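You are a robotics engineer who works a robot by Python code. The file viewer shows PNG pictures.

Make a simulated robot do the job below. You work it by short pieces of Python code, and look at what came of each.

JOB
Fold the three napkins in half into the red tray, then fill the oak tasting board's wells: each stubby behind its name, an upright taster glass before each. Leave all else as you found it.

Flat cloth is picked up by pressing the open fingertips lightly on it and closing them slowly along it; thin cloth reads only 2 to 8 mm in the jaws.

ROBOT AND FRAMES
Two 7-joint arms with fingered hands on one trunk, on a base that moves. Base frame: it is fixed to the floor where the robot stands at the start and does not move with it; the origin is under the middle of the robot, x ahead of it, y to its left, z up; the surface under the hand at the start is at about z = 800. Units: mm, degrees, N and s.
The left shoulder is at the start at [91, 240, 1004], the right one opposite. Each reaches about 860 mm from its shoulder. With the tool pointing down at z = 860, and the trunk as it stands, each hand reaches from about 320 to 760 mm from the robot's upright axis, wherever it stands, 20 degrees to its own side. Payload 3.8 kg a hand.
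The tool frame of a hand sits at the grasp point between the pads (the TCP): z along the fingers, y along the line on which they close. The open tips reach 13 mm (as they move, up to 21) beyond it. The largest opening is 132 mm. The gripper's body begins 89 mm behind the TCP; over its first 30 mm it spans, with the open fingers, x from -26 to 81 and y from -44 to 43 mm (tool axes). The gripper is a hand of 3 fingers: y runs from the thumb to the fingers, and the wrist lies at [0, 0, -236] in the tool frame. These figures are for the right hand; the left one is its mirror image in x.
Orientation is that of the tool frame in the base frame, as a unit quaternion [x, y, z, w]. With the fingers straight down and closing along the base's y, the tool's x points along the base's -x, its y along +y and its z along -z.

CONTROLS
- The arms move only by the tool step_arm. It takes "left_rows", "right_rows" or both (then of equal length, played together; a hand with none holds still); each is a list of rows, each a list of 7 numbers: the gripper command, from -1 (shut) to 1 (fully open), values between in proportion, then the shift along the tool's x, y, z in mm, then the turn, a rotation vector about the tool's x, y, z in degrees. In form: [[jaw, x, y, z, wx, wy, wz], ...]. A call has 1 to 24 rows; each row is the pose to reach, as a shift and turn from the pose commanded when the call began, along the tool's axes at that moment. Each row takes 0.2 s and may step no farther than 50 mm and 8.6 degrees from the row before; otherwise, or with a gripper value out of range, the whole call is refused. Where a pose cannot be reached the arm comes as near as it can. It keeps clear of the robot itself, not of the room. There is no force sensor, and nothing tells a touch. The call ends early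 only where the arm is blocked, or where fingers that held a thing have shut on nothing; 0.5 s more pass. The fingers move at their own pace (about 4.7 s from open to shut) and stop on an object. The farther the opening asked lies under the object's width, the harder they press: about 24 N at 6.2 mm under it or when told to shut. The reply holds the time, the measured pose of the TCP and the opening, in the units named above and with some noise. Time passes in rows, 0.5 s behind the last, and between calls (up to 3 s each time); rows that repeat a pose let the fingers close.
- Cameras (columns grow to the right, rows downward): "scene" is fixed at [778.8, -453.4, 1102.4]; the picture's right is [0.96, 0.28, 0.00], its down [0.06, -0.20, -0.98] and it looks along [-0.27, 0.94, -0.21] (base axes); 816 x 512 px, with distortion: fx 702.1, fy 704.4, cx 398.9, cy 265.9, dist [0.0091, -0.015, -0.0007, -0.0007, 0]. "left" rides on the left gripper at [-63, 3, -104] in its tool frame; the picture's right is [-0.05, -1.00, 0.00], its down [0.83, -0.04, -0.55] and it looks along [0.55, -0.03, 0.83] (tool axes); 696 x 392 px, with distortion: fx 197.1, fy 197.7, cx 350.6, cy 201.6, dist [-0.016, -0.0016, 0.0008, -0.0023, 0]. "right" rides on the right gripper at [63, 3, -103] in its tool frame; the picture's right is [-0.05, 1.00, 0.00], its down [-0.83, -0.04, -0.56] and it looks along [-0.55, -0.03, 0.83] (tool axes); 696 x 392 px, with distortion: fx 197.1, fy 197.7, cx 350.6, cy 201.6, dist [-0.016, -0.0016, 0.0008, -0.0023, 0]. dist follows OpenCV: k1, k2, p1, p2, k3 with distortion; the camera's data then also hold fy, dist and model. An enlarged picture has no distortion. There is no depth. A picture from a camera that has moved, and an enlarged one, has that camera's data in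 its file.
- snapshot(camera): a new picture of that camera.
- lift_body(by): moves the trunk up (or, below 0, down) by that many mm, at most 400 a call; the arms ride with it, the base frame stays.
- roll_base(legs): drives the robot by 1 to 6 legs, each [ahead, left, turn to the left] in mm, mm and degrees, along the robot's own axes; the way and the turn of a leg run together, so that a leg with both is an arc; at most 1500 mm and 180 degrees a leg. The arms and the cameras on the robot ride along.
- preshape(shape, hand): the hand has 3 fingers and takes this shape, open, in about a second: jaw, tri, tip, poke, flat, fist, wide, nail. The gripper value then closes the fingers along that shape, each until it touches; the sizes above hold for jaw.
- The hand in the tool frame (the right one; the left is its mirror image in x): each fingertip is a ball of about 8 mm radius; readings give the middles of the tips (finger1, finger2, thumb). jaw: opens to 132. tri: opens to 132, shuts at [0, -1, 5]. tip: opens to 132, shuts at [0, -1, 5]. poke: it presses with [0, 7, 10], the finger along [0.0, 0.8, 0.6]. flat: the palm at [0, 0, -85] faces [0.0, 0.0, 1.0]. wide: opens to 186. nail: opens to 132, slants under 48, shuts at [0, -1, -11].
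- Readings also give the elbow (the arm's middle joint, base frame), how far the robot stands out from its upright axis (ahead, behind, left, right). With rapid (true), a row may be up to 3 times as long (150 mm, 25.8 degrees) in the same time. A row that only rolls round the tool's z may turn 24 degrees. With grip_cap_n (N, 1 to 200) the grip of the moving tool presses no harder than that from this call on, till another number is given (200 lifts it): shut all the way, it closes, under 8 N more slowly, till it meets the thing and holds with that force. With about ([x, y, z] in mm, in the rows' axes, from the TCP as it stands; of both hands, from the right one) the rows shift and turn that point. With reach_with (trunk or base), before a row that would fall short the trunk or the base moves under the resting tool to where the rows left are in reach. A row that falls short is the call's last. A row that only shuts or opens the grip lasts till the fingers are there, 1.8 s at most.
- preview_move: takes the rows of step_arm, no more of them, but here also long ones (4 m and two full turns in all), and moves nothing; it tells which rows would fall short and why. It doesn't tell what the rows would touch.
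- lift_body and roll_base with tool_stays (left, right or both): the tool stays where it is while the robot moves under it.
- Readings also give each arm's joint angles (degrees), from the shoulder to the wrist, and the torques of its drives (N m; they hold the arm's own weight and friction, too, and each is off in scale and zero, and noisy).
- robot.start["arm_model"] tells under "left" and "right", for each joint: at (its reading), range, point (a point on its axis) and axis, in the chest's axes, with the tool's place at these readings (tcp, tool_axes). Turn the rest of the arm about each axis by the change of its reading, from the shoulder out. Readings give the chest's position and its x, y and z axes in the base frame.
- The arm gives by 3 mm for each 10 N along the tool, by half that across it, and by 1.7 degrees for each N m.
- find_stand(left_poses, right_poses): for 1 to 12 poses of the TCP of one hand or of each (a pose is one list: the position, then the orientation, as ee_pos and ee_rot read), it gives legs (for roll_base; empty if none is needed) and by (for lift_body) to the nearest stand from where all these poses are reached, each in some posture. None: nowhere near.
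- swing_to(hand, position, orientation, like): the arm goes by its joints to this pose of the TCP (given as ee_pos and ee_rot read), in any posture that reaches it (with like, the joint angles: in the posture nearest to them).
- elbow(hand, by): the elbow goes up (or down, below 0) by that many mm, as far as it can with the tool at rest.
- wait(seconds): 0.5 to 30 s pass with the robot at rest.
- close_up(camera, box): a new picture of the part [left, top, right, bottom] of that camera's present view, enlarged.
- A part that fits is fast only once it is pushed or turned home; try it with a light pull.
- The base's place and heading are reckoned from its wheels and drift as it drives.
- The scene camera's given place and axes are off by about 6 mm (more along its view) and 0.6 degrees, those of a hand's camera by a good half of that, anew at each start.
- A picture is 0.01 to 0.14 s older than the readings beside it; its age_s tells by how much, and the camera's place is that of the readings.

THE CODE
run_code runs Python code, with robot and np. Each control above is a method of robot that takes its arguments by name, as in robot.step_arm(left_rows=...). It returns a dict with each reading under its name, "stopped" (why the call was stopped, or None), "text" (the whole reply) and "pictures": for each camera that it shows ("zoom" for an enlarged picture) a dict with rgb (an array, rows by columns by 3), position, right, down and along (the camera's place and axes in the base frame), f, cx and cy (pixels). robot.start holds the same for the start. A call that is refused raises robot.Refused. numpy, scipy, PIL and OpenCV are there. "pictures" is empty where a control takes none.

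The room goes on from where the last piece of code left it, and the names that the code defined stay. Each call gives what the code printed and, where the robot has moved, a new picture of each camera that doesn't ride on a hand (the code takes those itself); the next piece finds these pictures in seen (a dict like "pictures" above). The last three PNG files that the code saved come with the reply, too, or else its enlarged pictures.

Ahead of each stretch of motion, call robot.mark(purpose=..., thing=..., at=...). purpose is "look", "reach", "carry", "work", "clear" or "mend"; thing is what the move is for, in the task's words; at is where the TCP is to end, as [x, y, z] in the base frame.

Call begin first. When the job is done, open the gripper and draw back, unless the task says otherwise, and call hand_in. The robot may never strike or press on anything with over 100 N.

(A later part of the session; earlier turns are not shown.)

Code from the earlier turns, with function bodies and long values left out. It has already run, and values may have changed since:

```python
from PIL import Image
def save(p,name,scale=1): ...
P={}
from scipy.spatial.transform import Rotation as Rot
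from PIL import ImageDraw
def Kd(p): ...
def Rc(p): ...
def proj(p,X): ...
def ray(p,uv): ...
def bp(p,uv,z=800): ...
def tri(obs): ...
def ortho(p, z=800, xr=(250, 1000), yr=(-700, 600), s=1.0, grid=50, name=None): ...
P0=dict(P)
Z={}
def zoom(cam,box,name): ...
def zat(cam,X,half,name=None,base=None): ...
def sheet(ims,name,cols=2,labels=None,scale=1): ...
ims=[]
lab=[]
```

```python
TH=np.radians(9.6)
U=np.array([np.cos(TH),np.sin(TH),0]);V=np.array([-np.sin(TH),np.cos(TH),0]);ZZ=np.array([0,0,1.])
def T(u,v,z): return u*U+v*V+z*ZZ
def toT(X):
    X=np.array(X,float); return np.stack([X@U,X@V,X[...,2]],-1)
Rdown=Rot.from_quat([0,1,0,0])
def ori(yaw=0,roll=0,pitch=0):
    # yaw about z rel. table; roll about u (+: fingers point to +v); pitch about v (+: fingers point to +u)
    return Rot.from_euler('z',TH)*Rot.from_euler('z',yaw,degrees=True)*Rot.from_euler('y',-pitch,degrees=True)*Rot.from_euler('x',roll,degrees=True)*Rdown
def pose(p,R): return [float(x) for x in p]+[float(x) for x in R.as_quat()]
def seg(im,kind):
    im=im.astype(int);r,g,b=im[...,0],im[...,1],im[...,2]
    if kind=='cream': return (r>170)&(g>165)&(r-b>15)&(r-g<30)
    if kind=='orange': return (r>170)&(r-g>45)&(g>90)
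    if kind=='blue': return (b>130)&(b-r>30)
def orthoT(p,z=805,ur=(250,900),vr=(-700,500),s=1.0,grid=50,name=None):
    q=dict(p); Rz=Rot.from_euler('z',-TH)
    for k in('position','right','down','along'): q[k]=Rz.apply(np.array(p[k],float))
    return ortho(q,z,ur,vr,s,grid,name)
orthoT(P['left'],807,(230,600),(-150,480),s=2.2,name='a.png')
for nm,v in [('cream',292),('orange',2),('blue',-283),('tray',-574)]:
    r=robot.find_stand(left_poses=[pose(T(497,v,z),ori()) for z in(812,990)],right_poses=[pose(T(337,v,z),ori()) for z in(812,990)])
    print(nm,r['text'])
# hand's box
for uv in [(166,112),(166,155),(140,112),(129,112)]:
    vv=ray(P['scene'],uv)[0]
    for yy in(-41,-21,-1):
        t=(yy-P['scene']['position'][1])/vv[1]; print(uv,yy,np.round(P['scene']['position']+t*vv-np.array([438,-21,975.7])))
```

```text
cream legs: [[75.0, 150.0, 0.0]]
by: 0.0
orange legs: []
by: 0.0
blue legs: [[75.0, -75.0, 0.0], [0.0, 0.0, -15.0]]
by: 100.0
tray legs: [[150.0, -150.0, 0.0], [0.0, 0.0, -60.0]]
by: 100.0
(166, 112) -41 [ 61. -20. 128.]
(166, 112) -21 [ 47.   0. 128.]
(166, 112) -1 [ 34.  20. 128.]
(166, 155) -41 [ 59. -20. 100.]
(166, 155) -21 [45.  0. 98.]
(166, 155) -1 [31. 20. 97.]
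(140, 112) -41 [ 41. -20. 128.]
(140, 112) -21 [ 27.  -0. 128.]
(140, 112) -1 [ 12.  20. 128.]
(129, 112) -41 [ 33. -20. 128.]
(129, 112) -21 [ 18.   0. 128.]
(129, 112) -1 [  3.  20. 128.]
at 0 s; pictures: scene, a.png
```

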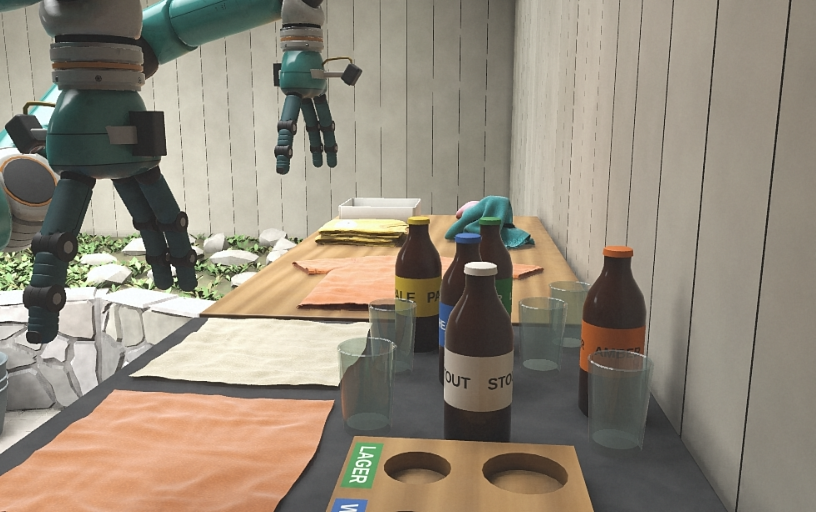

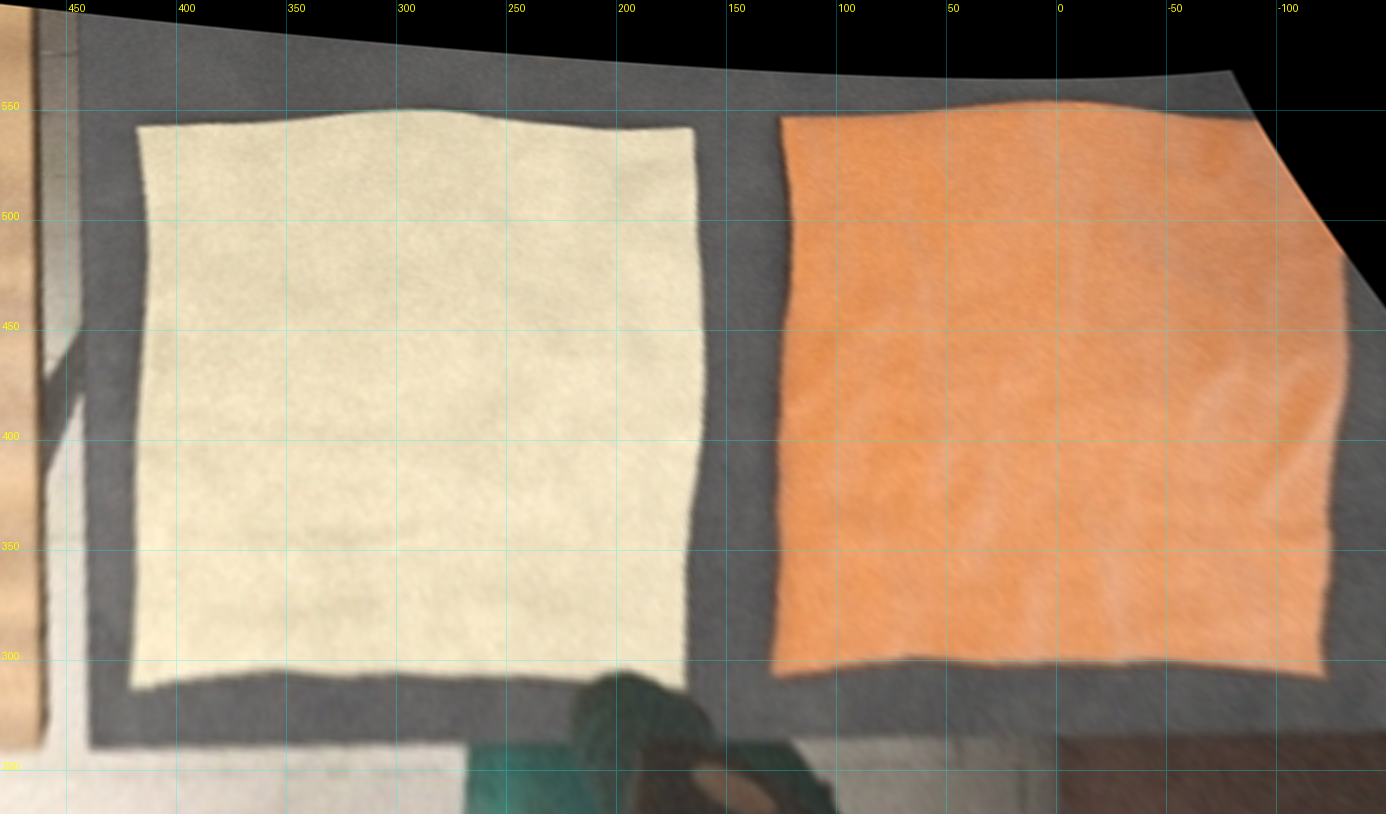

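```python
orthoT(P['left'],0,(-2500,800),(-1800,2200),s=0.35,grid=200,name='a.png')
zoom('left',(200,180,560,392),'b')
zoom('left',(480,150,696,330),'c')
def rel(p0,R0,p,R,j):
    return [float(np.clip(j,-1,1))]+[float(x) for x in R0.inv().apply(np.array(p)-p0)]+[float(x) for x in (R0.inv()*R).as_rotvec(degrees=True)]
S=robot.start
def cur(h,S_=None):
    s=S_ or S
    return np.array(s[h+'_ee_pos'],float),Rot.from_quat(s[h+'_ee_rot'])
for vv in (200,100,0,-100,-200):
  for u0 in (340,):
    L=[rel(*cur('left'),[u0+160,vv,z],Rdown,0) for z in (990,812)]
    Rr=[rel(*cur('right'),[u0,vv,z],Rdown,0) for z in (990,812)]
    r=robot.preview_move(left_rows=L,right_rows=Rr); print(vv,u0,r['text'])
```

```text
b (390, 696, 3) {'position': array([ 438.5,  483.5, 1147.8]), 'right': array([ 0.062, -0.998, -0.   ]), 'down': array([-0.831, -0.052,  0.553]), 'along': array([-0.552, -0.034, -0.833]), 'f': np.float64(346.7), 'cx': np.float64(288.5), 'cy': np.float64(39.1), 'age_s': np.float64(0.037)}
c (390, 696, 3) {'position': array([ 438.5,  483.5, 1147.8]), 'right': array([ 0.062, -0.998, -0.   ]), 'down': array([-0.831, -0.052,  0.553]), 'along': array([-0.552, -0.034, -0.833]), 'f': np.float64(382.3), 'cx': np.float64(-145.7), 'cy': np.float64(111.5), 'age_s': np.float64(0.037)}
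200 340 every row is in reach
left fingertips at the last pose, as now bent (base frame): [[512.0, 274.0, 807.0], [488.0, 274.0, 807.0], [500.0, 125.0, 808.0]]
right fingertips at the last pose, as now bent (base frame): [[328.0, 274.0, 807.0], [352.0, 274.0, 807.0], [340.0, 125.0, 808.0]]
100 340 left hand would fall short: row 1, 2 (row 1: joint 2 at its end (1 is at the shoulder); short by 78.0 mm and 0.0 degrees; another posture of the arm reaches the last pose; with reach_with the robot looks for a place from which the rows are in reach)
left fingertips at the last pose, as now bent (base frame): [[512.0, 174.0, 807.0], [488.0, 174.0, 807.0], [500.0, 25.0, 808.0]]
right fingertips at the last pose, as now bent (base frame): [[328.0, 174.0, 807.0], [352.0, 174.0, 807.0], [340.0, 25.0, 808.0]]
0 340 left hand would fall short: row 1, 2 (row 1: joint 2 at its end (1 is at the shoulder); short by 170.0 mm and 0.0 degrees; the last pose is in reach with the trunk moved by 100.0 mm; with reach_with the robot looks for a place from which the rows are in reach)
left fingertips at the last pose, as now bent (base frame): [[512.0, 74.0, 807.0], [488.0, 74.0, 807.0], [500.0, -75.0, 808.0]]
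right fingertips at the last pose, as now bent (base frame): [[328.0, 74.0, 807.0], [352.0, 74.0, 807.0], [340.0, -75.0, 808.0]]
-100 340 left hand would fall short: row 1, 2 (row 1: joint 2 at its end (1 is at the shoulder); short by 263.0 mm and 1.0 degrees; the last pose is in reach with the trunk moved by 50.0 mm; with reach_with the robot looks for a place from which the rows are in reach)
left fingertips at the last pose, as now bent (base frame): [[512.0, -26.0, 807.0], [488.0, -26.0, 807.0], [500.0, -175.0, 808.0]]
right fingertips at the last pose, as now bent (base frame): [[328.0, -26.0, 807.0], [352.0, -26.0, 807.0], [340.0, -175.0, 808.0]]
-200 340 left hand would fall short: row 1, 2 (row 1: joint 2 at its end (1 is at the shoulder); short by 359.0 mm and 0.0 degrees; the last pose is in reach with the trunk moved by 100.0 mm; with reach_with the robot looks for a place from which the rows are in reach)
left fingertips at the last pose, as now bent (base frame): [[512.0, -126.0, 807.0], [488.0, -126.0, 807.0], [500.0, -275.0, 807.0]]
right fingertips at the last pose, as now bent (base frame): [[328.0, -126.0, 807.0], [352.0, -126.0, 807.0], [340.0, -275.0, 808.0]]
at 0 s; pictures: scene, a.png, b.png, c.png
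```

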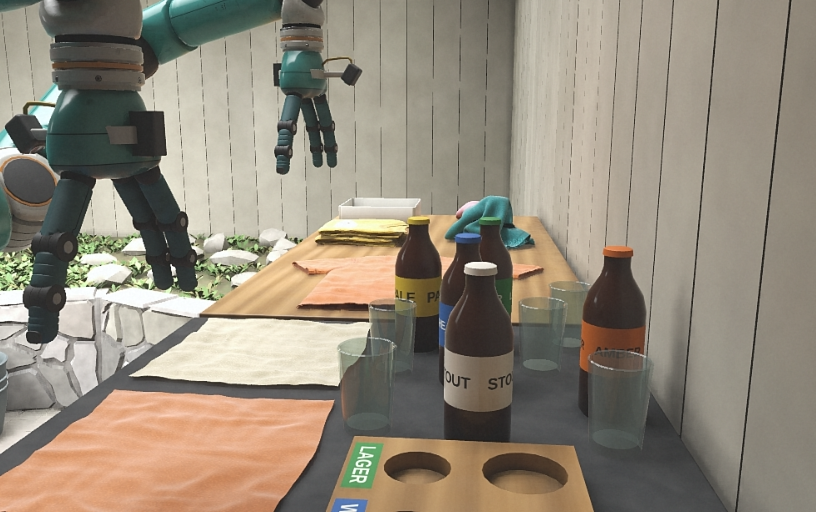

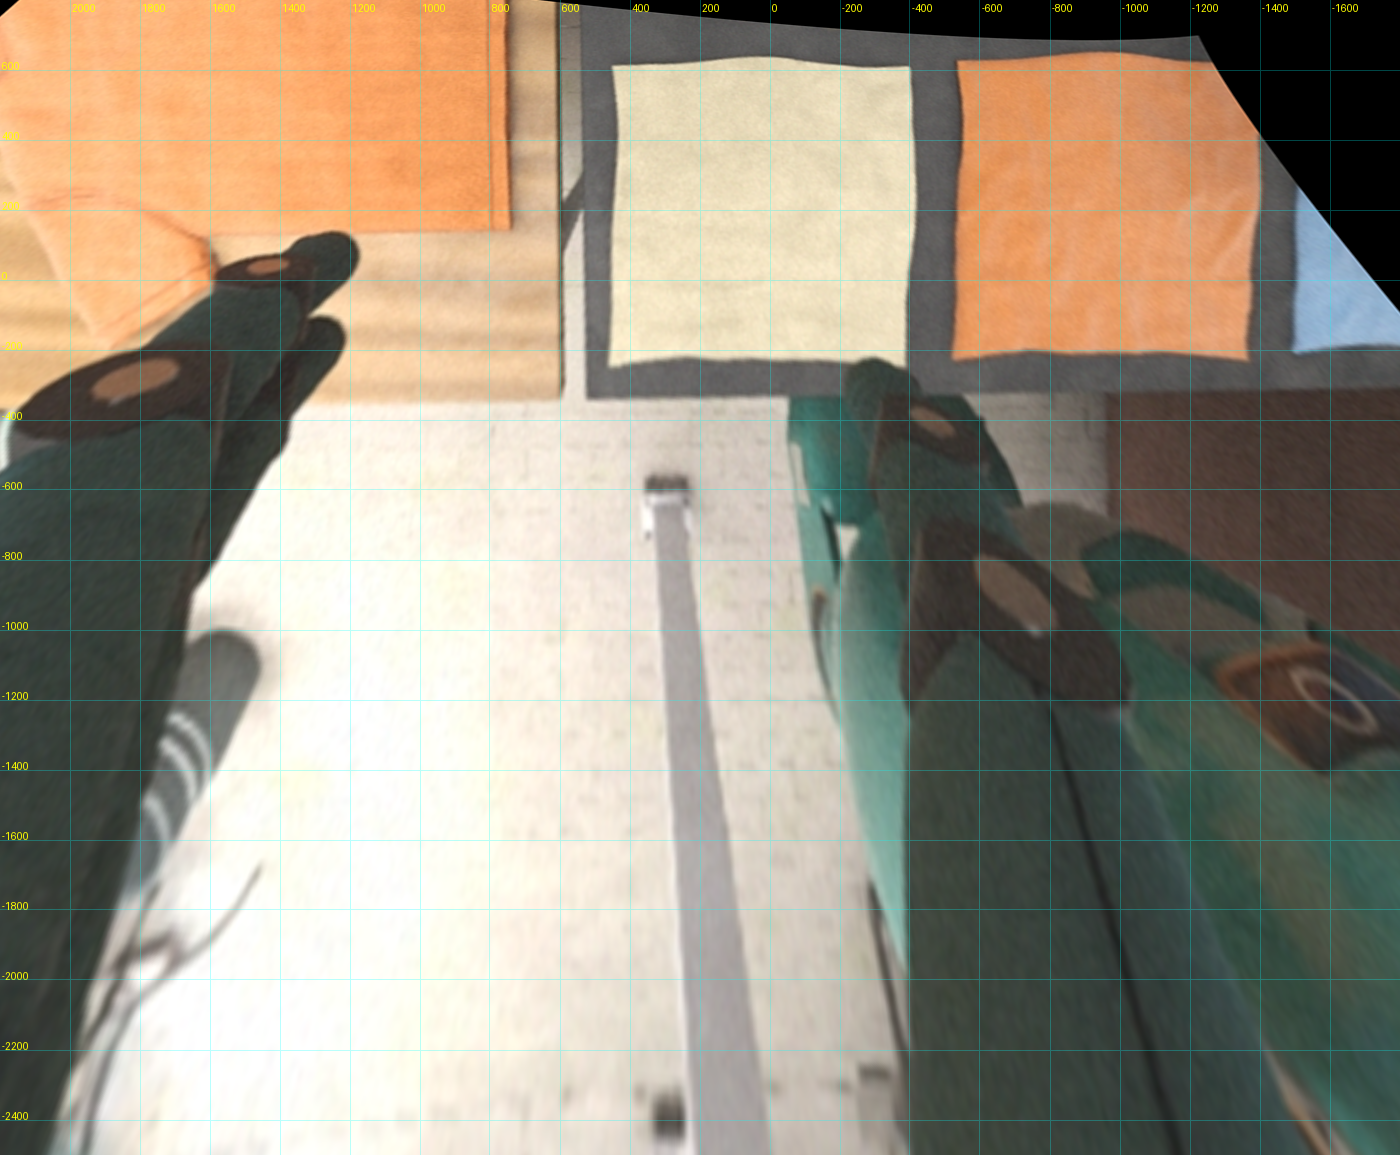

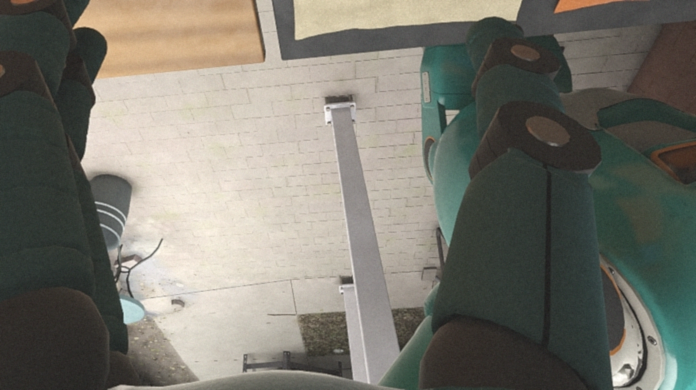

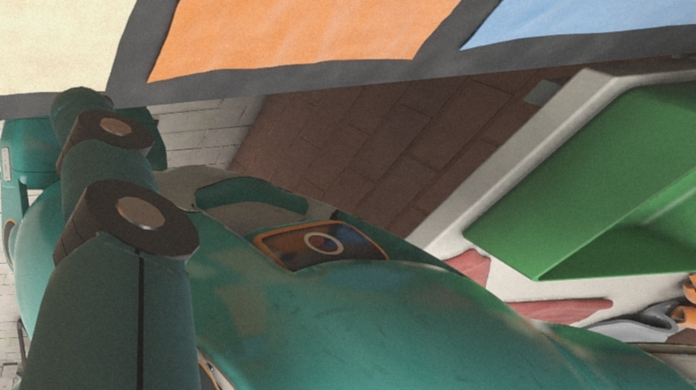

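```python
zoom('right',(0,0,130,73),'a')
zoom('left',(600,160,696,280),'b')
```

```text
a (390, 696, 3) {'position': array([ 374.2,  -18.5, 1079.4]), 'right': array([ 0.044,  0.999, -0.   ]), 'down': array([ 0.832, -0.037,  0.554]), 'along': array([ 0.553, -0.025, -0.833]), 'f': np.float64(773.1), 'cx': np.float64(1575.3), 'cy': np.float64(908.5), 'age_s': np.float64(0.044)}
b (390, 696, 3) {'position': array([ 438.5,  483.5, 1147.8]), 'right': array([ 0.062, -0.998, -0.   ]), 'down': array([-0.831, -0.052,  0.553]), 'along': array([-0.552, -0.034, -0.833]), 'f': np.float64(579.7), 'cx': np.float64(-580.0), 'cy': np.float64(136.5), 'age_s': np.float64(0.037)}
at 0 s; pictures: a.png, b.png
```

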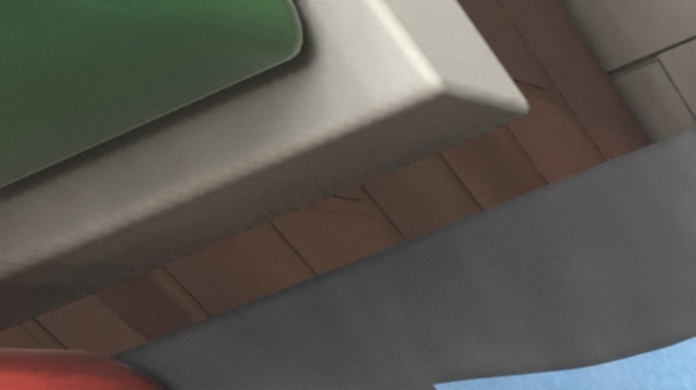

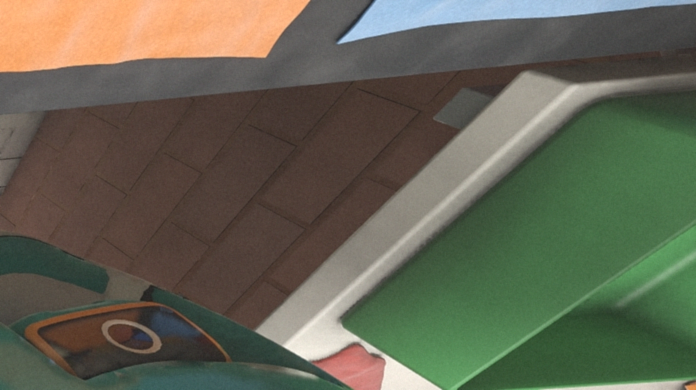

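```python
for a,b in [((445,88),(572,88)),((528,108),(527,72))]:
    X,res=tri([(Z['a'],a),(Z['b'],b)]); print(np.round(X),np.round(toT(X)),np.round(res,1))
X,_=tri([(Z['a'],(445,88)),(Z['b'],(572,88))])
zt=X[2]
print('edge along back',np.round(toT(bp(Z['b'],[(572,88),(430,215),(290,345)],zt))))
print('edge along right',np.round(toT(bp(Z['a'],[(445,88),(0,272),(370,0)],zt))))
print('green bin',np.round(toT(bp(Z['a'],[(300,50),(0,185)],zt))))
orthoT(P['left'],zt,(-900,400),(-1600,-100),s=0.8,grid=100,name='c.png')
```

```text
[ 299. -295.  808.] [ 246. -341.  808.] [0.4 0.4]
[ 299. -297.  787.] [ 246. -343.  787.] [1.6 1.6]
edge along back [[ 246. -341.  808.]
 [ 134. -342.  808.]
 [ -26. -349.  808.]]
edge along right [[ 245. -341.  808.]
 [ 248. -495.  808.]
 [ 230. -344.  808.]]
green bin [[ 233. -369.  808.]
 [ 235. -472.  808.]]
at 0 s; pictures: c.png
```

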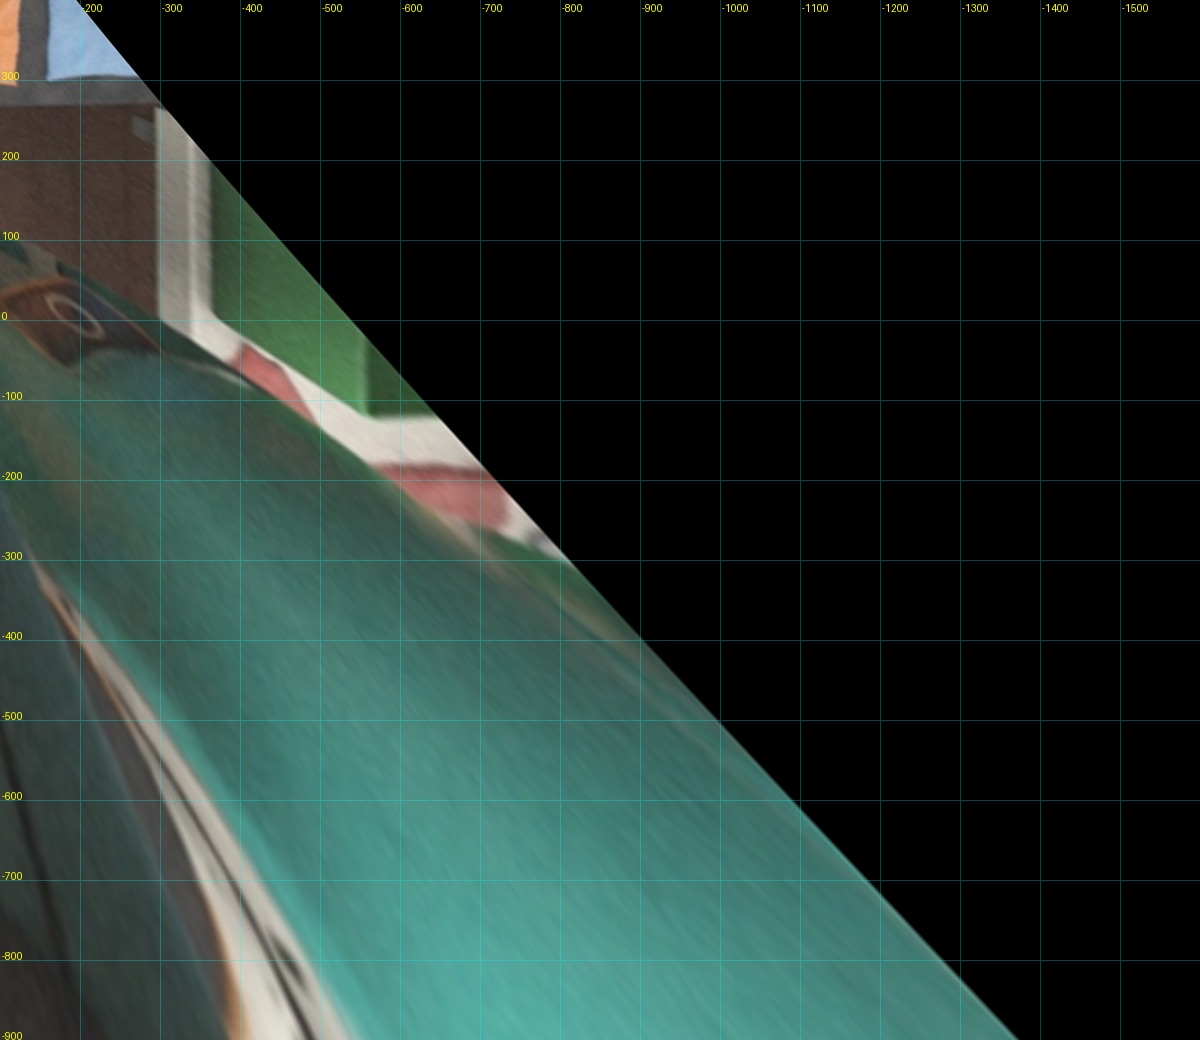

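```python
print('foot',np.round(toT(bp(Z['b'],[(433,118),(465,87),(490,98),(460,128)],0))))
print('foot at 700',np.round(toT(bp(Z['b'],[(433,118),(465,87),(490,98),(460,128)],700))))
zoom('left',(405,185,545,285),'d')
zoom('left',(290,90,370,220),'e')
zoom('left',(380,250,640,392),'f')
```

```text
foot [[ -441. -1866.     0.]
 [ -359. -1867.     0.]
 [ -396. -1949.     0.]
 [ -478. -1953.     0.]]
foot at 700 [[ 141. -482.  700.]
 [ 173. -482.  700.]
 [ 158. -514.  700.]
 [ 126. -516.  700.]]
d (390, 696, 3) {'position': array([ 438.5,  483.5, 1147.8]), 'right': array([ 0.062, -0.998, -0.   ]), 'down': array([-0.831, -0.052,  0.553]), 'along': array([-0.552, -0.034, -0.833]), 'f': np.float64(750.5), 'cx': np.float64(-137.1), 'cy': np.float64(65.0), 'age_s': np.float64(0.037)}
e (390, 696, 3) {'position': array([ 438.5,  483.5, 1147.8]), 'right': array([ 0.062, -0.998, -0.   ]), 'down': array([-0.831, -0.052,  0.553]), 'along': array([-0.552, -0.034, -0.833]), 'f': np.float64(588.5), 'cx': np.float64(409.3), 'cy': np.float64(334.7), 'age_s': np.float64(0.037)}
f (390, 696, 3) {'position': array([ 438.5,  483.5, 1147.8]), 'right': array([ 0.062, -0.998, -0.   ]), 'down': array([-0.831, -0.052,  0.553]), 'along': array([-0.552, -0.034, -0.833]), 'f': np.float64(473.6), 'cx': np.float64(-70.9), 'cy': np.float64(-112.7), 'age_s': np.float64(0.037)}
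at 0 s; pictures: d.png, e.png, f.png
```

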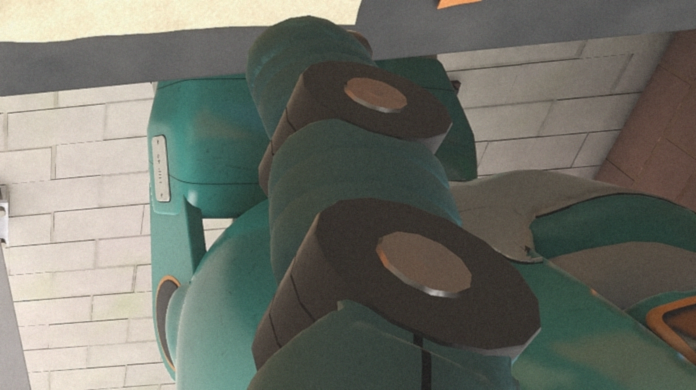

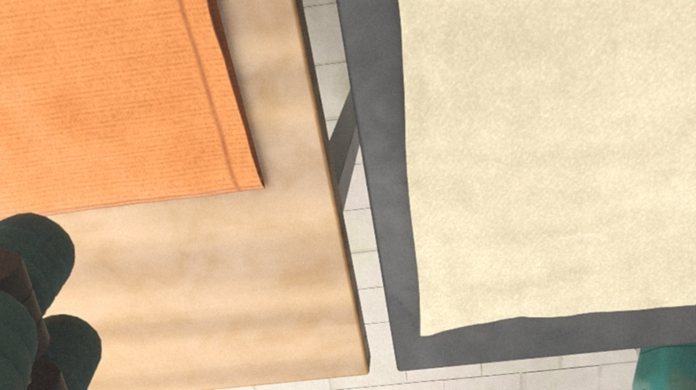

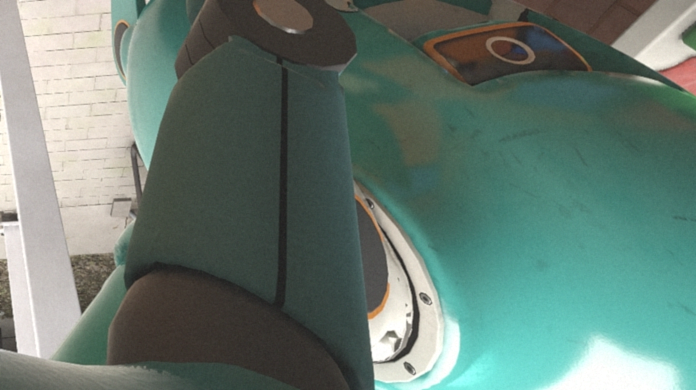

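```python
from scipy.optimize import least_squares
AM=robot.start['arm_model']
def fk(h,q):
    m=AM[h]; R=np.eye(3); t=np.zeros(3); pts=[]
    for i in range(7):
        a=np.array(m['axis'][i]); a=a/np.linalg.norm(a); p=np.array(m['point'][i])
        pts.append(R@p+t)
        Ri=Rot.from_rotvec(a*np.radians(q[i]-m['at'][i])).as_matrix()
        t=R@(p-Ri@p)+t; R=R@Ri
    return R@np.array(m['tcp'])+t, R@np.array(m['tool_axes']).T, np.array(pts)
CH0=(np.array(robot.start['chest position']),np.array(robot.start['chest axes']).T)
def fkb(h,q,ch=CH0):
    p,R,pts=fk(h,q); return ch[1]@p+ch[0],ch[1]@R,pts@ch[1].T+ch[0]
print(fkb('left',AM['left']['at'])[0],fkb('right',AM['right']['at'])[0])
def ik(h,p,R,q0,ch=CH0,w=0.02):
    rg=np.array(AM[h]['range']); mid=rg.mean(1); half=(rg[:,1]-rg[:,0])/2
    Rm=R.as_matrix()
    def f(q):
        pp,RR,_=fkb(h,q,ch)
        return np.r_[pp-p,Rot.from_matrix(RR@Rm.T).as_rotvec()*300,w*100*((q-mid)/half)**3]
    r=least_squares(f,np.clip(q0,rg[:,0]+1,rg[:,1]-1),bounds=(rg[:,0],rg[:,1]),max_nfev=80)
    return r.x,np.linalg.norm(r.fun[:6]),np.min(np.minimum(r.x-rg[:,0],rg[:,1]-r.x))
def torobot(p,R,b):
    # b=(u,v,heading rel table)
    Rb=Rot.from_euler('z',TH+np.radians(b[2]))
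    return Rb.inv().apply(p-T(b[0],b[1],0)),Rb.inv()*R
cases={'cream':((0,0,20),(T(419,371,815),ori(90)),(T(419,211,815),ori(90))),
'creamup':((0,0,20),(T(419,371,1000),ori(90)),(T(419,211,1000),ori(90))),
'tray0':((20,-60,-60),(T(497,-640,940),ori(0,-30)),(T(337,-640,940),ori(0,-30))),
'tray1':((20,-60,-60),(T(497,-530,825),ori(0,-30)),(T(337,-530,825),ori(0,-30))),
'blue':((20,-60,-60),(T(497,-283,815),ori(0)),(T(337,-283,815),ori(0))),
'orange':((20,-60,-5),(T(417,82,815),ori(90)),(T(417,-78,815),ori(90)))}
for h,k in(('left',1),('right',2)):
    q=np.array(AM[h]['at'])
    for nm,c in cases.items():
        p,R=torobot(*c[k],c[0]); q,e,mg=ik(h,p,R,q)
        print(h,nm,np.round(p),np.round(q),'err',round(e,1),'margin',round(mg),'elbow',np.round(fkb(h,q)[2][3]))
```

```text
[ 375.43312  480.3     1043.0088 ] [437.8216  -21.2     975.76208]
left cream [521. 205. 815.] [-44. 147.  76.  95. -71.  75.  31.] err 0.1 margin 0 elbow [ 316.  413. 1117.]
left creamup [ 521.  205. 1000.] [-33. 147.  90.  82. -64. 101.  27.] err 5.3 margin 0 elbow [ 300.  403. 1162.]
left tray0 [741. 123. 940.] [-48. 147.  90.  81. -80.  53.  13.] err 81.2 margin 0 elbow [ 318.  414. 1112.]
left tray1 [646. 178. 825.] [-45. 147.  72.  89. -80.  43.  19.] err 0.0 margin 0 elbow [ 317.  415. 1111.]
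left blue [432. 302. 815.] [-18. 127.  46. 117. -70.  69.  17.] err 0.0 margin 20 elbow [ 220.  490. 1148.]
left orange [383. 176. 815.] [-29. 140.  66. 127. -72.  68.  79.] err 0.0 margin 7 elbow [ 278.  436. 1156.]
right cream [466.  55. 815.] [129.  35. -83.  94. 100. -84. -73.] err 0.0 margin 31 elbow [ 419. -240. 1076.]
right creamup [ 466.   55. 1000.] [ 146.   36.  -76.   81.  115. -100.  -80.] err 0.0 margin 15 elbow [ 388. -227. 1174.]
right tray0 [661. -15. 940.] [140.  32. -88.  68.  82. -92. -86.] err 0.0 margin 23 elbow [ 404. -213. 1133.]
right tray1 [566.  40. 825.] [136.  27. -94.  87.  79. -89. -61.] err 0.0 margin 26 elbow [ 412. -188. 1099.]
right blue [352. 163. 815.] [133.  16. -80.  93. 100. -84. -45.] err 0.0 margin 31 elbow [ 403. -131. 1077.]
right orange [397.  17. 815.] [129.  42. -82. 114.  99. -83. -86.] err 0.0 margin 30 elbow [ 414. -280. 1084.]
at 0 s; pictures: none, as the robot has not moved
```

```python
rng=np.random.default_rng(0)
def allik(h,p,R,n=30,ch=CH0):
    rg=np.array(AM[h]['range']); out=[]
    for i in range(n):
        q,e,mg=ik(h,p,R,rng.uniform(rg[:,0],rg[:,1]),ch)
        if e<2 and not any(np.abs(q-o[0]).max()<8 for o in out): out.append((q,e,mg))
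    return sorted(out,key=lambda o:-o[2])
for nm in ['cream','tray0']:
    c=cases[nm]; p,R=torobot(*c[1],c[0])
    for q,e,mg in allik('left',p,R): print(nm,np.round(q),round(mg),np.round(fkb('left',q)[2][3]))
for q,e,mg in allik('left',*cur('left')): print('start',np.round(q),round(mg),np.round(fkb('left',q)[2][3]))
```

```text
cream [121.  73. -85. 106. -80.  83.  38.] 32 [ 340.  442. 1082.]
cream [ 118.   73.  -80.  106.   98.  -85. -141.] 30 [ 341.  444. 1070.]
cream [150. -20. 124. 105.  80.  82. -71.] 3 [ 311.   -4. 1090.]
cream [148. -21. 122. 105. -98. -83. 109.] 2 [ 311.   -6. 1082.]
cream [-44. 147.  76.  95. -71.  75.  31.] 0 [ 316.  413. 1117.]
tray0 [125.  54. -72.  65. -89.  71.  10.] 44 [ 397.  348. 1084.]
tray0 [140.  -7. 102.  65. 111.  86. -58.] 16 [ 371.   65. 1082.]
tray0 [136.  -7.  95.  65. -64. -89. 124.] 16 [ 374.   66. 1066.]
tray0 [ 119.   -3.   59.   65.  -35. -104.  136.] 11 [394. 101. 992.]
tray0 [ 114.    1.   47.   65.  -23. -107.  142.] 8 [401. 123. 973.]
tray0 [ 122.   53.  -66.   65.   87.  -74. -170.] 2 [ 399.  347. 1072.]
tray0 [ 156.   46. -139.   65.  149.  -44.  172.] 0 [ 365.  287. 1204.]
start [ 66. 132. -20.  95. -53. 103. -81.] 12 [  89.  501. 1196.]
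start [ 151.   20.   84.   99. -122. -104.   -4.] 11 [ 375.  194. 1194.]
start [  68.  130.  -20.   95.  126. -104.  101.] 11 [  91.  506. 1188.]
start [ 169.   21.  100.   99.   45.   88. -172.] 0 [ 316.  188. 1266.]
at 0 s; pictures: none, as the robot has not moved
```

```python
from scipy.interpolate import CubicHermiteSpline,PchipInterpolator
CMD={};JAW={'left':132.,'right':132.};LOG=[]
def sync(r,hands=('left','right')):
    global S; S=r
    for h in hands: CMD[h]=cur(h,r)
sync(robot.start)
def show(r=None):
    r=r or S
    print('t',r['t'],'stopped',r['stopped'],'base',r['robot x, y, heading'],'chest',r['chest position'])
    for h in('left','right'):
        p,R=cur(h,r)
        print(' ',h,'T',np.round(toT(p),1),'dcmd',np.round(toT(p-CMD[h][0]),1),'drot',np.round((R*CMD[h][1].inv()).as_rotvec(degrees=True),1),'w',r[h+'_width'],'q',np.round(r[h+'_joint angles']).astype(int).tolist())
        print('     tips',np.array(r[h+'_fingertips']).tolist(),'tq',np.array(r[h+'_joint torques']).tolist())
def smooth(ts,ys):
    ys=np.array(ys,float); ts=np.array(ts,float)
    d=PchipInterpolator(ts,ys).derivative()(ts) if len(ts)>2 else np.zeros_like(ys)
    d[0]=0; d[-1]=0
    return CubicHermiteSpline(ts,ys,d)
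def mkrows(h,keys,N):
    # keys: (row, pos or None, R or None, opening or None)
    p0,R0=CMD[h]; ts=[0];ps=[p0];rv=[np.zeros(3)];tw=[0];ws=[JAW[h]]
    for t,p,R,w in keys:
        ts.append(t); ps.append(ps[-1] if p is None else np.array(p,float))
        rv.append(rv[-1] if R is None else (R0.inv()*R).as_rotvec())
        if w is not None: tw.append(t); ws.append(w)
    fp=smooth(ts,toT(np.array(ps))); fr=smooth(ts,rv); out=[]
    for i in range(1,N+1):
        t=min(i,ts[-1]); out.append((T(*fp(t)),R0*Rot.from_rotvec(fr(t)),float(np.interp(i,tw,ws))))
    return out
def play(left=None,right=None,preview=False,**kw):
    # left/right: lists of absolute (pos,R,opening)
    N=len(left or right); r=None
    for a in range(0,N,24):
        args={}
        for h,s in(('left',left),('right',right)):
            if s: args[h+'_rows']=[rel(*CMD[h],p,R,w/66-1) for p,R,w in s[a:a+24]]
        if preview:
            print(robot.preview_move(**args)['text']); return
        r=robot.step_arm(**args,**kw); LOG.append(r)
        for h,s in(('left',left),('right',right)):
            if s: e=s[a:a+24][-1]; CMD[h]=(np.array(e[0]),e[1]); JAW[h]=e[2]
        globals()['S']=r
        if r['stopped'] or 'short' in r['text']:
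            print('!!',r['text']); sync(r); break
    return r
def go(left=None,right=None,preview=False,**kw):
    N=int(max(k[-1][0] for k in(left,right) if k))
    return play(mkrows('left',left,N) if left else None,mkrows('right',right,N) if right else None,preview,**kw)
def base():
    b=S['robot x, y, heading']; t=toT([b[0],b[1],0]); return np.array([t[0],t[1],b[2]-np.degrees(TH)])
def leg(u,v,h,b=None):
    b=base() if b is None else b; dth=np.radians(h-b[2]); d=np.array([u-b[0],v-b[1]])
    a=-(np.radians(b[2])+dth/2); k=1 if abs(dth)<1e-6 else (dth/2)/np.sin(dth/2)
    return [float(k*(np.cos(a)*d[0]-np.sin(a)*d[1])),float(k*(np.sin(a)*d[0]+np.cos(a)*d[1])),float(h-b[2])]
def snap(*cams):
    for c in cams: P[c]=robot.snapshot(camera=c)['pictures'][c]
robot.mark(purpose='reach',thing='cream napkin',at=[float(x) for x in T(419,291,900)])
r=robot.roll_base(legs=[[0,0,25]]); sync(r); print(r['text']); show()
snap('left','right'); save(P['left'],'a.png',2); save(P['right'],'b.png',2)
P1=dict(P)
```

```text
t: 1.8
left_ee_pos: [136.6, 593.9, 1042.9]
left_ee_rot: [-0.221, 0.975, 0.0, 0.001]
left_width: 132.0
left_shape: jaw
left_fingertips: [[-12.6, 73.4, 5.0], [11.9, 74.1, 5.5], [0.4, -75.0, 3.9]]
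left_joint angles: [63.9, 133.9, -20.6, 95.0, -51.1, 101.0, -82.1]
left_joint torques: [3.23, 12.12, 4.15, -5.11, -0.11, 0.09, 0.06]
left_elbow: [-132.3, 484.1, 1204.0]
right_ee_pos: [405.8, 166.4, 975.8]
right_ee_rot: [-0.221, 0.975, 0.0, -0.001]
right_width: 132.0
right_shape: jaw
right_fingertips: [[12.1, 74.2, 5.2], [-12.4, 74.1, 4.8], [-0.8, -74.8, 5.0]]
right_joint angles: [140.4, 50.1, -72.7, 101.0, 115.0, -98.4, -5.5]
right_joint torques: [14.07, 4.24, 5.59, -1.1, 0.03, 0.08, 0.04]
right_elbow: [481.0, -118.0, 1156.0]
trunk travel left (down, up): [-314.0, 168.0]
robot x, y, heading: [0.5, -0.5, 24.8]
stands out: [480.0, 290.0, 560.0, 370.0]
chest position: [48.2, 22.5, 1014.6]
chest axes: [[0.7708, 0.361, -0.5249], [-0.424, 0.9057, 0.0002], [0.4754, 0.2224, 0.8512]]
t 1.8 stopped None base [0.5, -0.5, 24.8] chest [48.2, 22.5, 1014.6]
  left T [ 233.7  562.8 1042.9] dcmd [0. 0. 0.] drot [0. 0. 0.] w 132.0 q [64, 134, -21, 95, -51, 101, -82]
     tips [[-12.6, 73.4, 5.0], [11.9, 74.1, 5.5], [0.4, -75.0, 3.9]] tq [3.23, 12.12, 4.15, -5.11, -0.11, 0.09, 0.06]
  right T [427.9  96.4 975.8] dcmd [0. 0. 0.] drot [0. 0. 0.] w 132.0 q [140, 50, -73, 101, 115, -98, -6]
     tips [[12.1, 74.2, 5.2], [-12.4, 74.1, 4.8], [-0.8, -74.8, 5.0]] tq [14.07, 4.24, 5.59, -1.1, 0.03, 0.08, 0.04]
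at 2 s; pictures: scene, a.png, b.png
```

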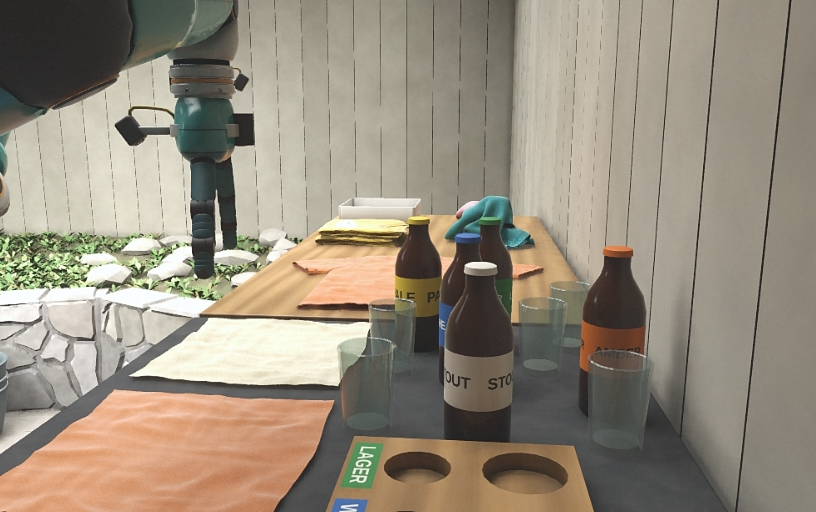

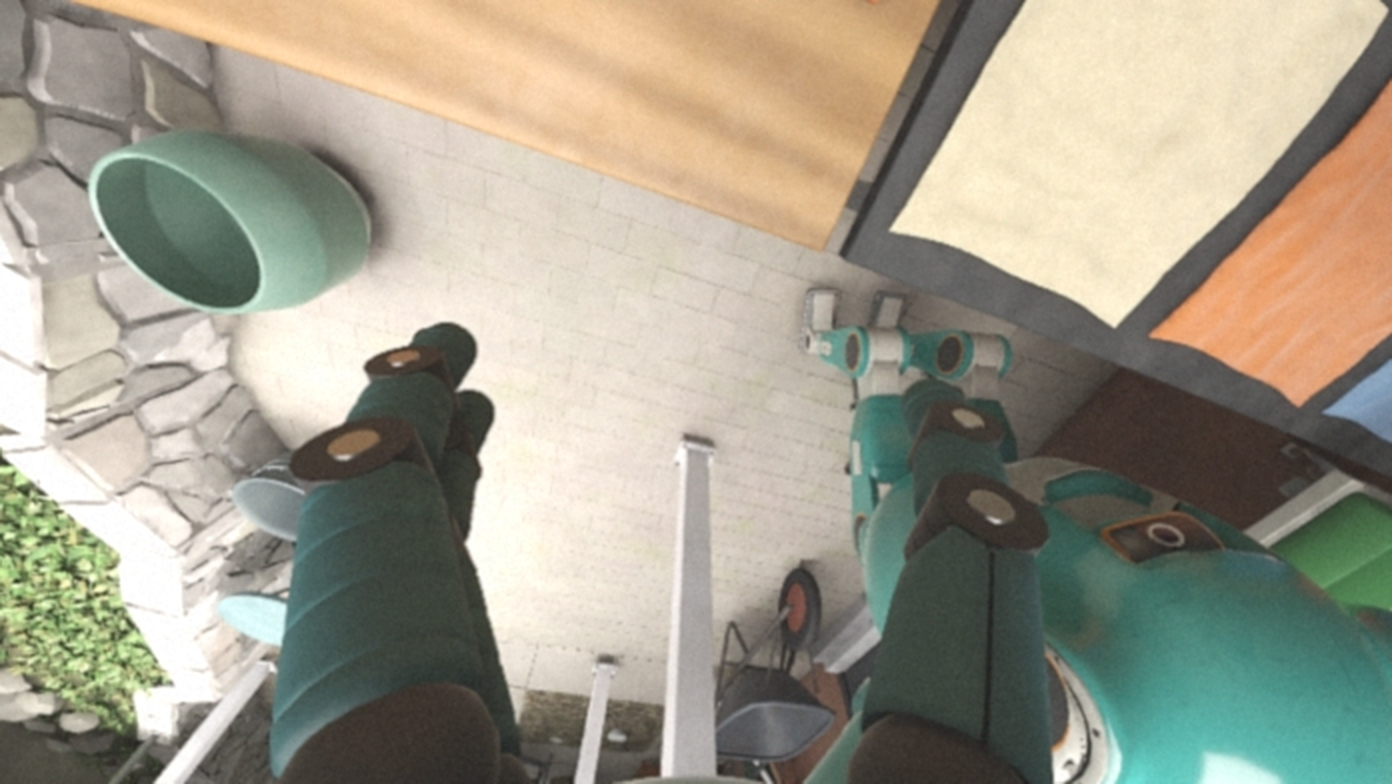

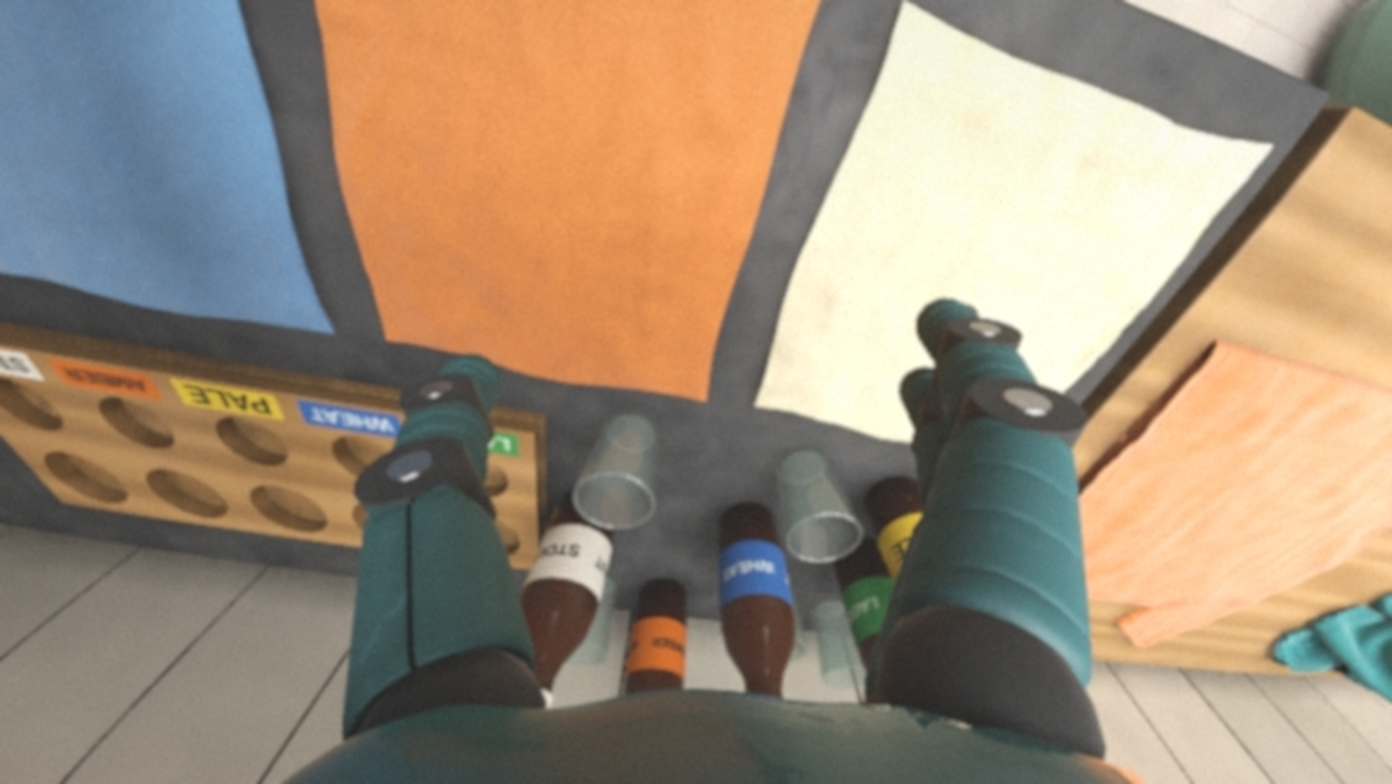

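```python
zoom('left',(385,130,545,250),'a')
zoom('left',(500,160,696,290),'b')
zoom('right',(230,190,470,360),'rb1')
Z['rboard1']=zat('right',T(700,-170,835),130)
```

```text
a (390, 696, 3) {'position': array([ 192.1,  623.6, 1147.9]), 'right': array([ 0.48 , -0.878, -0.   ]), 'down': array([-0.731, -0.4  ,  0.553]), 'along': array([-0.486, -0.265, -0.833]), 'f': np.float64(625.2), 'cx': np.float64(-24.2), 'cy': np.float64(233.1), 'age_s': np.float64(0.049)}
b (390, 696, 3) {'position': array([ 192.1,  623.6, 1147.9]), 'right': array([ 0.48 , -0.878, -0.   ]), 'down': array([-0.731, -0.4  ,  0.553]), 'along': array([-0.486, -0.265, -0.833]), 'f': np.float64(534.3), 'cx': np.float64(-380.8), 'cy': np.float64(125.8), 'age_s': np.float64(0.049)}
rb1 (390, 696, 3) {'position': array([ 346.8,  142. , 1079.6]), 'right': array([-0.383,  0.924, -0.001]), 'down': array([0.769, 0.319, 0.554]), 'along': array([ 0.512,  0.212, -0.832]), 'f': np.float64(444.4), 'cx': np.float64(347.3), 'cy': np.float64(26.4), 'age_s': np.float64(0.022)}
at 2 s; pictures: a.png, b.png, rb1.png
```

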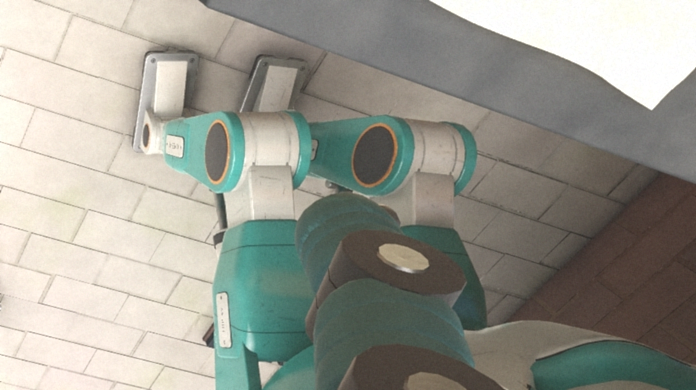

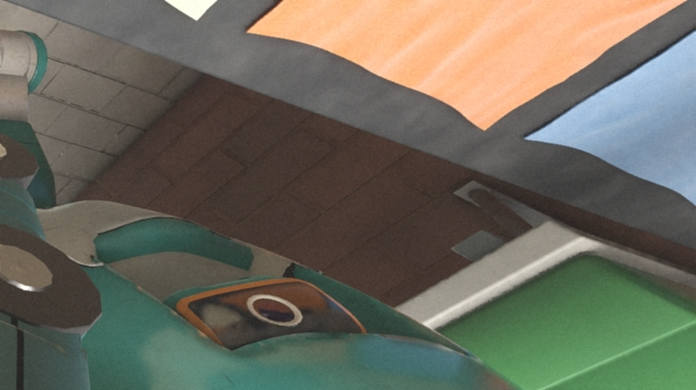

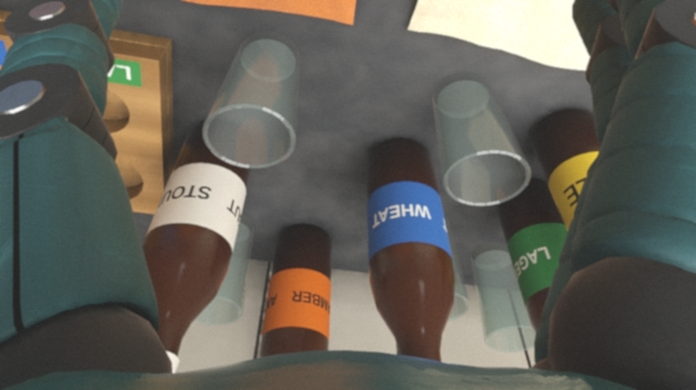

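```python
def chest(s=None):
    s=s or S; return (np.array(s['chest position']),np.array(s['chest axes']).T)
pL=T(419,371,900)
qg,e,mg=ik('left',pL,ori(90),np.array([121,73,-85,106,-80,83,38.]),chest()); print(np.round(qg),e,mg)
q0=np.array(S['left_joint angles'])
for s in np.linspace(0,1,9):
    p,R,pts=fkb('left',q0+(qg-q0)*s,chest()); print(np.round(toT(p)),np.round(toT(R[:,2]),2),np.round(toT(pts[3])))
for nm,pp in (('left0',P0['left']),('left1',P1['left']),('right1',P1['right'])):
    im=orthoT(pp,808,(260,580),(130,450),s=2,grid=50); Z['o'+nm]=im
sheet([Z['oleft0'],Z['oleft1'],Z['oright1']],'a.png',3)
```

```text
[129.  82. -82. 107. -73.  92.  38.] 0.008162658067527823 22.527916470282733
[ 234.  563. 1043.] [ 0.  0. -1.] [ -49.  499. 1204.]
[ 245.  566. 1009.] [ 0.03 -0.07 -1.  ] [ -45.  523. 1172.]
[266. 557. 976.] [ 0.03 -0.13 -0.99] [ -30.  543. 1143.]
[292. 539. 947.] [ 0.03 -0.17 -0.98] [  -7.  557. 1119.]
[321. 512. 925.] [ 0.02 -0.19 -0.98] [  24.  565. 1101.]
[351. 479. 910.] [ 0.   -0.19 -0.98] [  59.  567. 1091.]
[378. 443. 901.] [-0.01 -0.15 -0.99] [  97.  562. 1090.]
[400. 406. 898.] [-0.01 -0.09 -1.  ] [ 134.  550. 1098.]
[419. 371. 900.] [ 0.  0. -1.] [ 168.  532. 1115.]
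at 2 s; pictures: a.png
```

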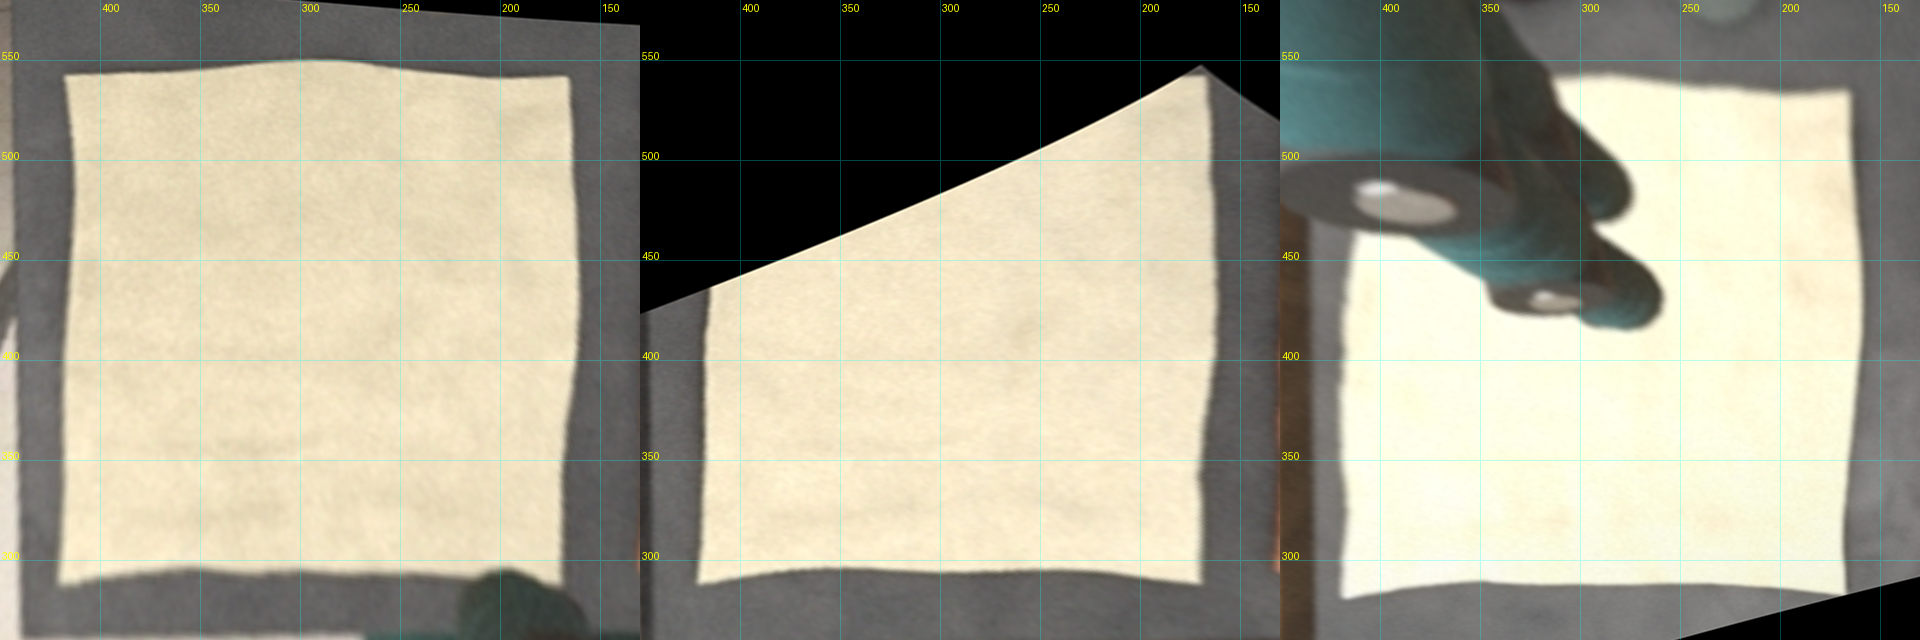

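```python
def mark(purpose,thing,p): robot.mark(purpose=purpose,thing=thing,at=[float(x) for x in p])
mark('reach','cream napkin',T(419,371,815))
pL=T(419,371,915)
r=robot.swing_to(hand='left',position=pL.tolist(),orientation=ori(90).as_quat().tolist(),like=qg.tolist()); sync(r); print(r['stopped']); show()
snap('left'); P2L=P['left']
go(left=[(15,T(419,371,845),ori(90),54)],right=[(15,T(414,211,845),ori(90),54)],preview=True)
```

```text
None
t 4.9 stopped None base [0.4, -0.4, 24.8] chest [48.0, 22.7, 1014.9]
  left T [418.7 370.7 914.9] dcmd [0. 0. 0.] drot [0. 0. 0.] w 132.0 q [132, 82, -82, 106, -71, 94, 38]
     tips [[-12.6, 73.4, 5.0], [11.9, 74.1, 5.5], [0.4, -75.0, 3.9]] tq [11.83, 1.37, 4.72, -2.7, 0.06, 0.08, 0.0]
  right T [427.6  96.8 975.6] dcmd [0. 0. 0.] drot [0. 0. 0.] w 132.0 q [140, 50, -73, 101, 115, -98, -6]
     tips [[12.1, 74.2, 5.2], [-12.4, 74.1, 4.8], [-0.8, -74.8, 5.0]] tq [14.64, 4.09, 5.44, -1.44, 0.05, -0.02, 0.04]
every row is in reach
left fingertips at the last pose, as now bent (base frame): [[277.0, 436.0, 840.0], [281.0, 412.0, 840.0], [426.0, 449.0, 841.0]]
right fingertips at the last pose, as now bent (base frame): [[302.0, 253.0, 840.0], [298.0, 276.0, 840.0], [447.0, 289.0, 841.0]]
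at 5 s; pictures: scene
```

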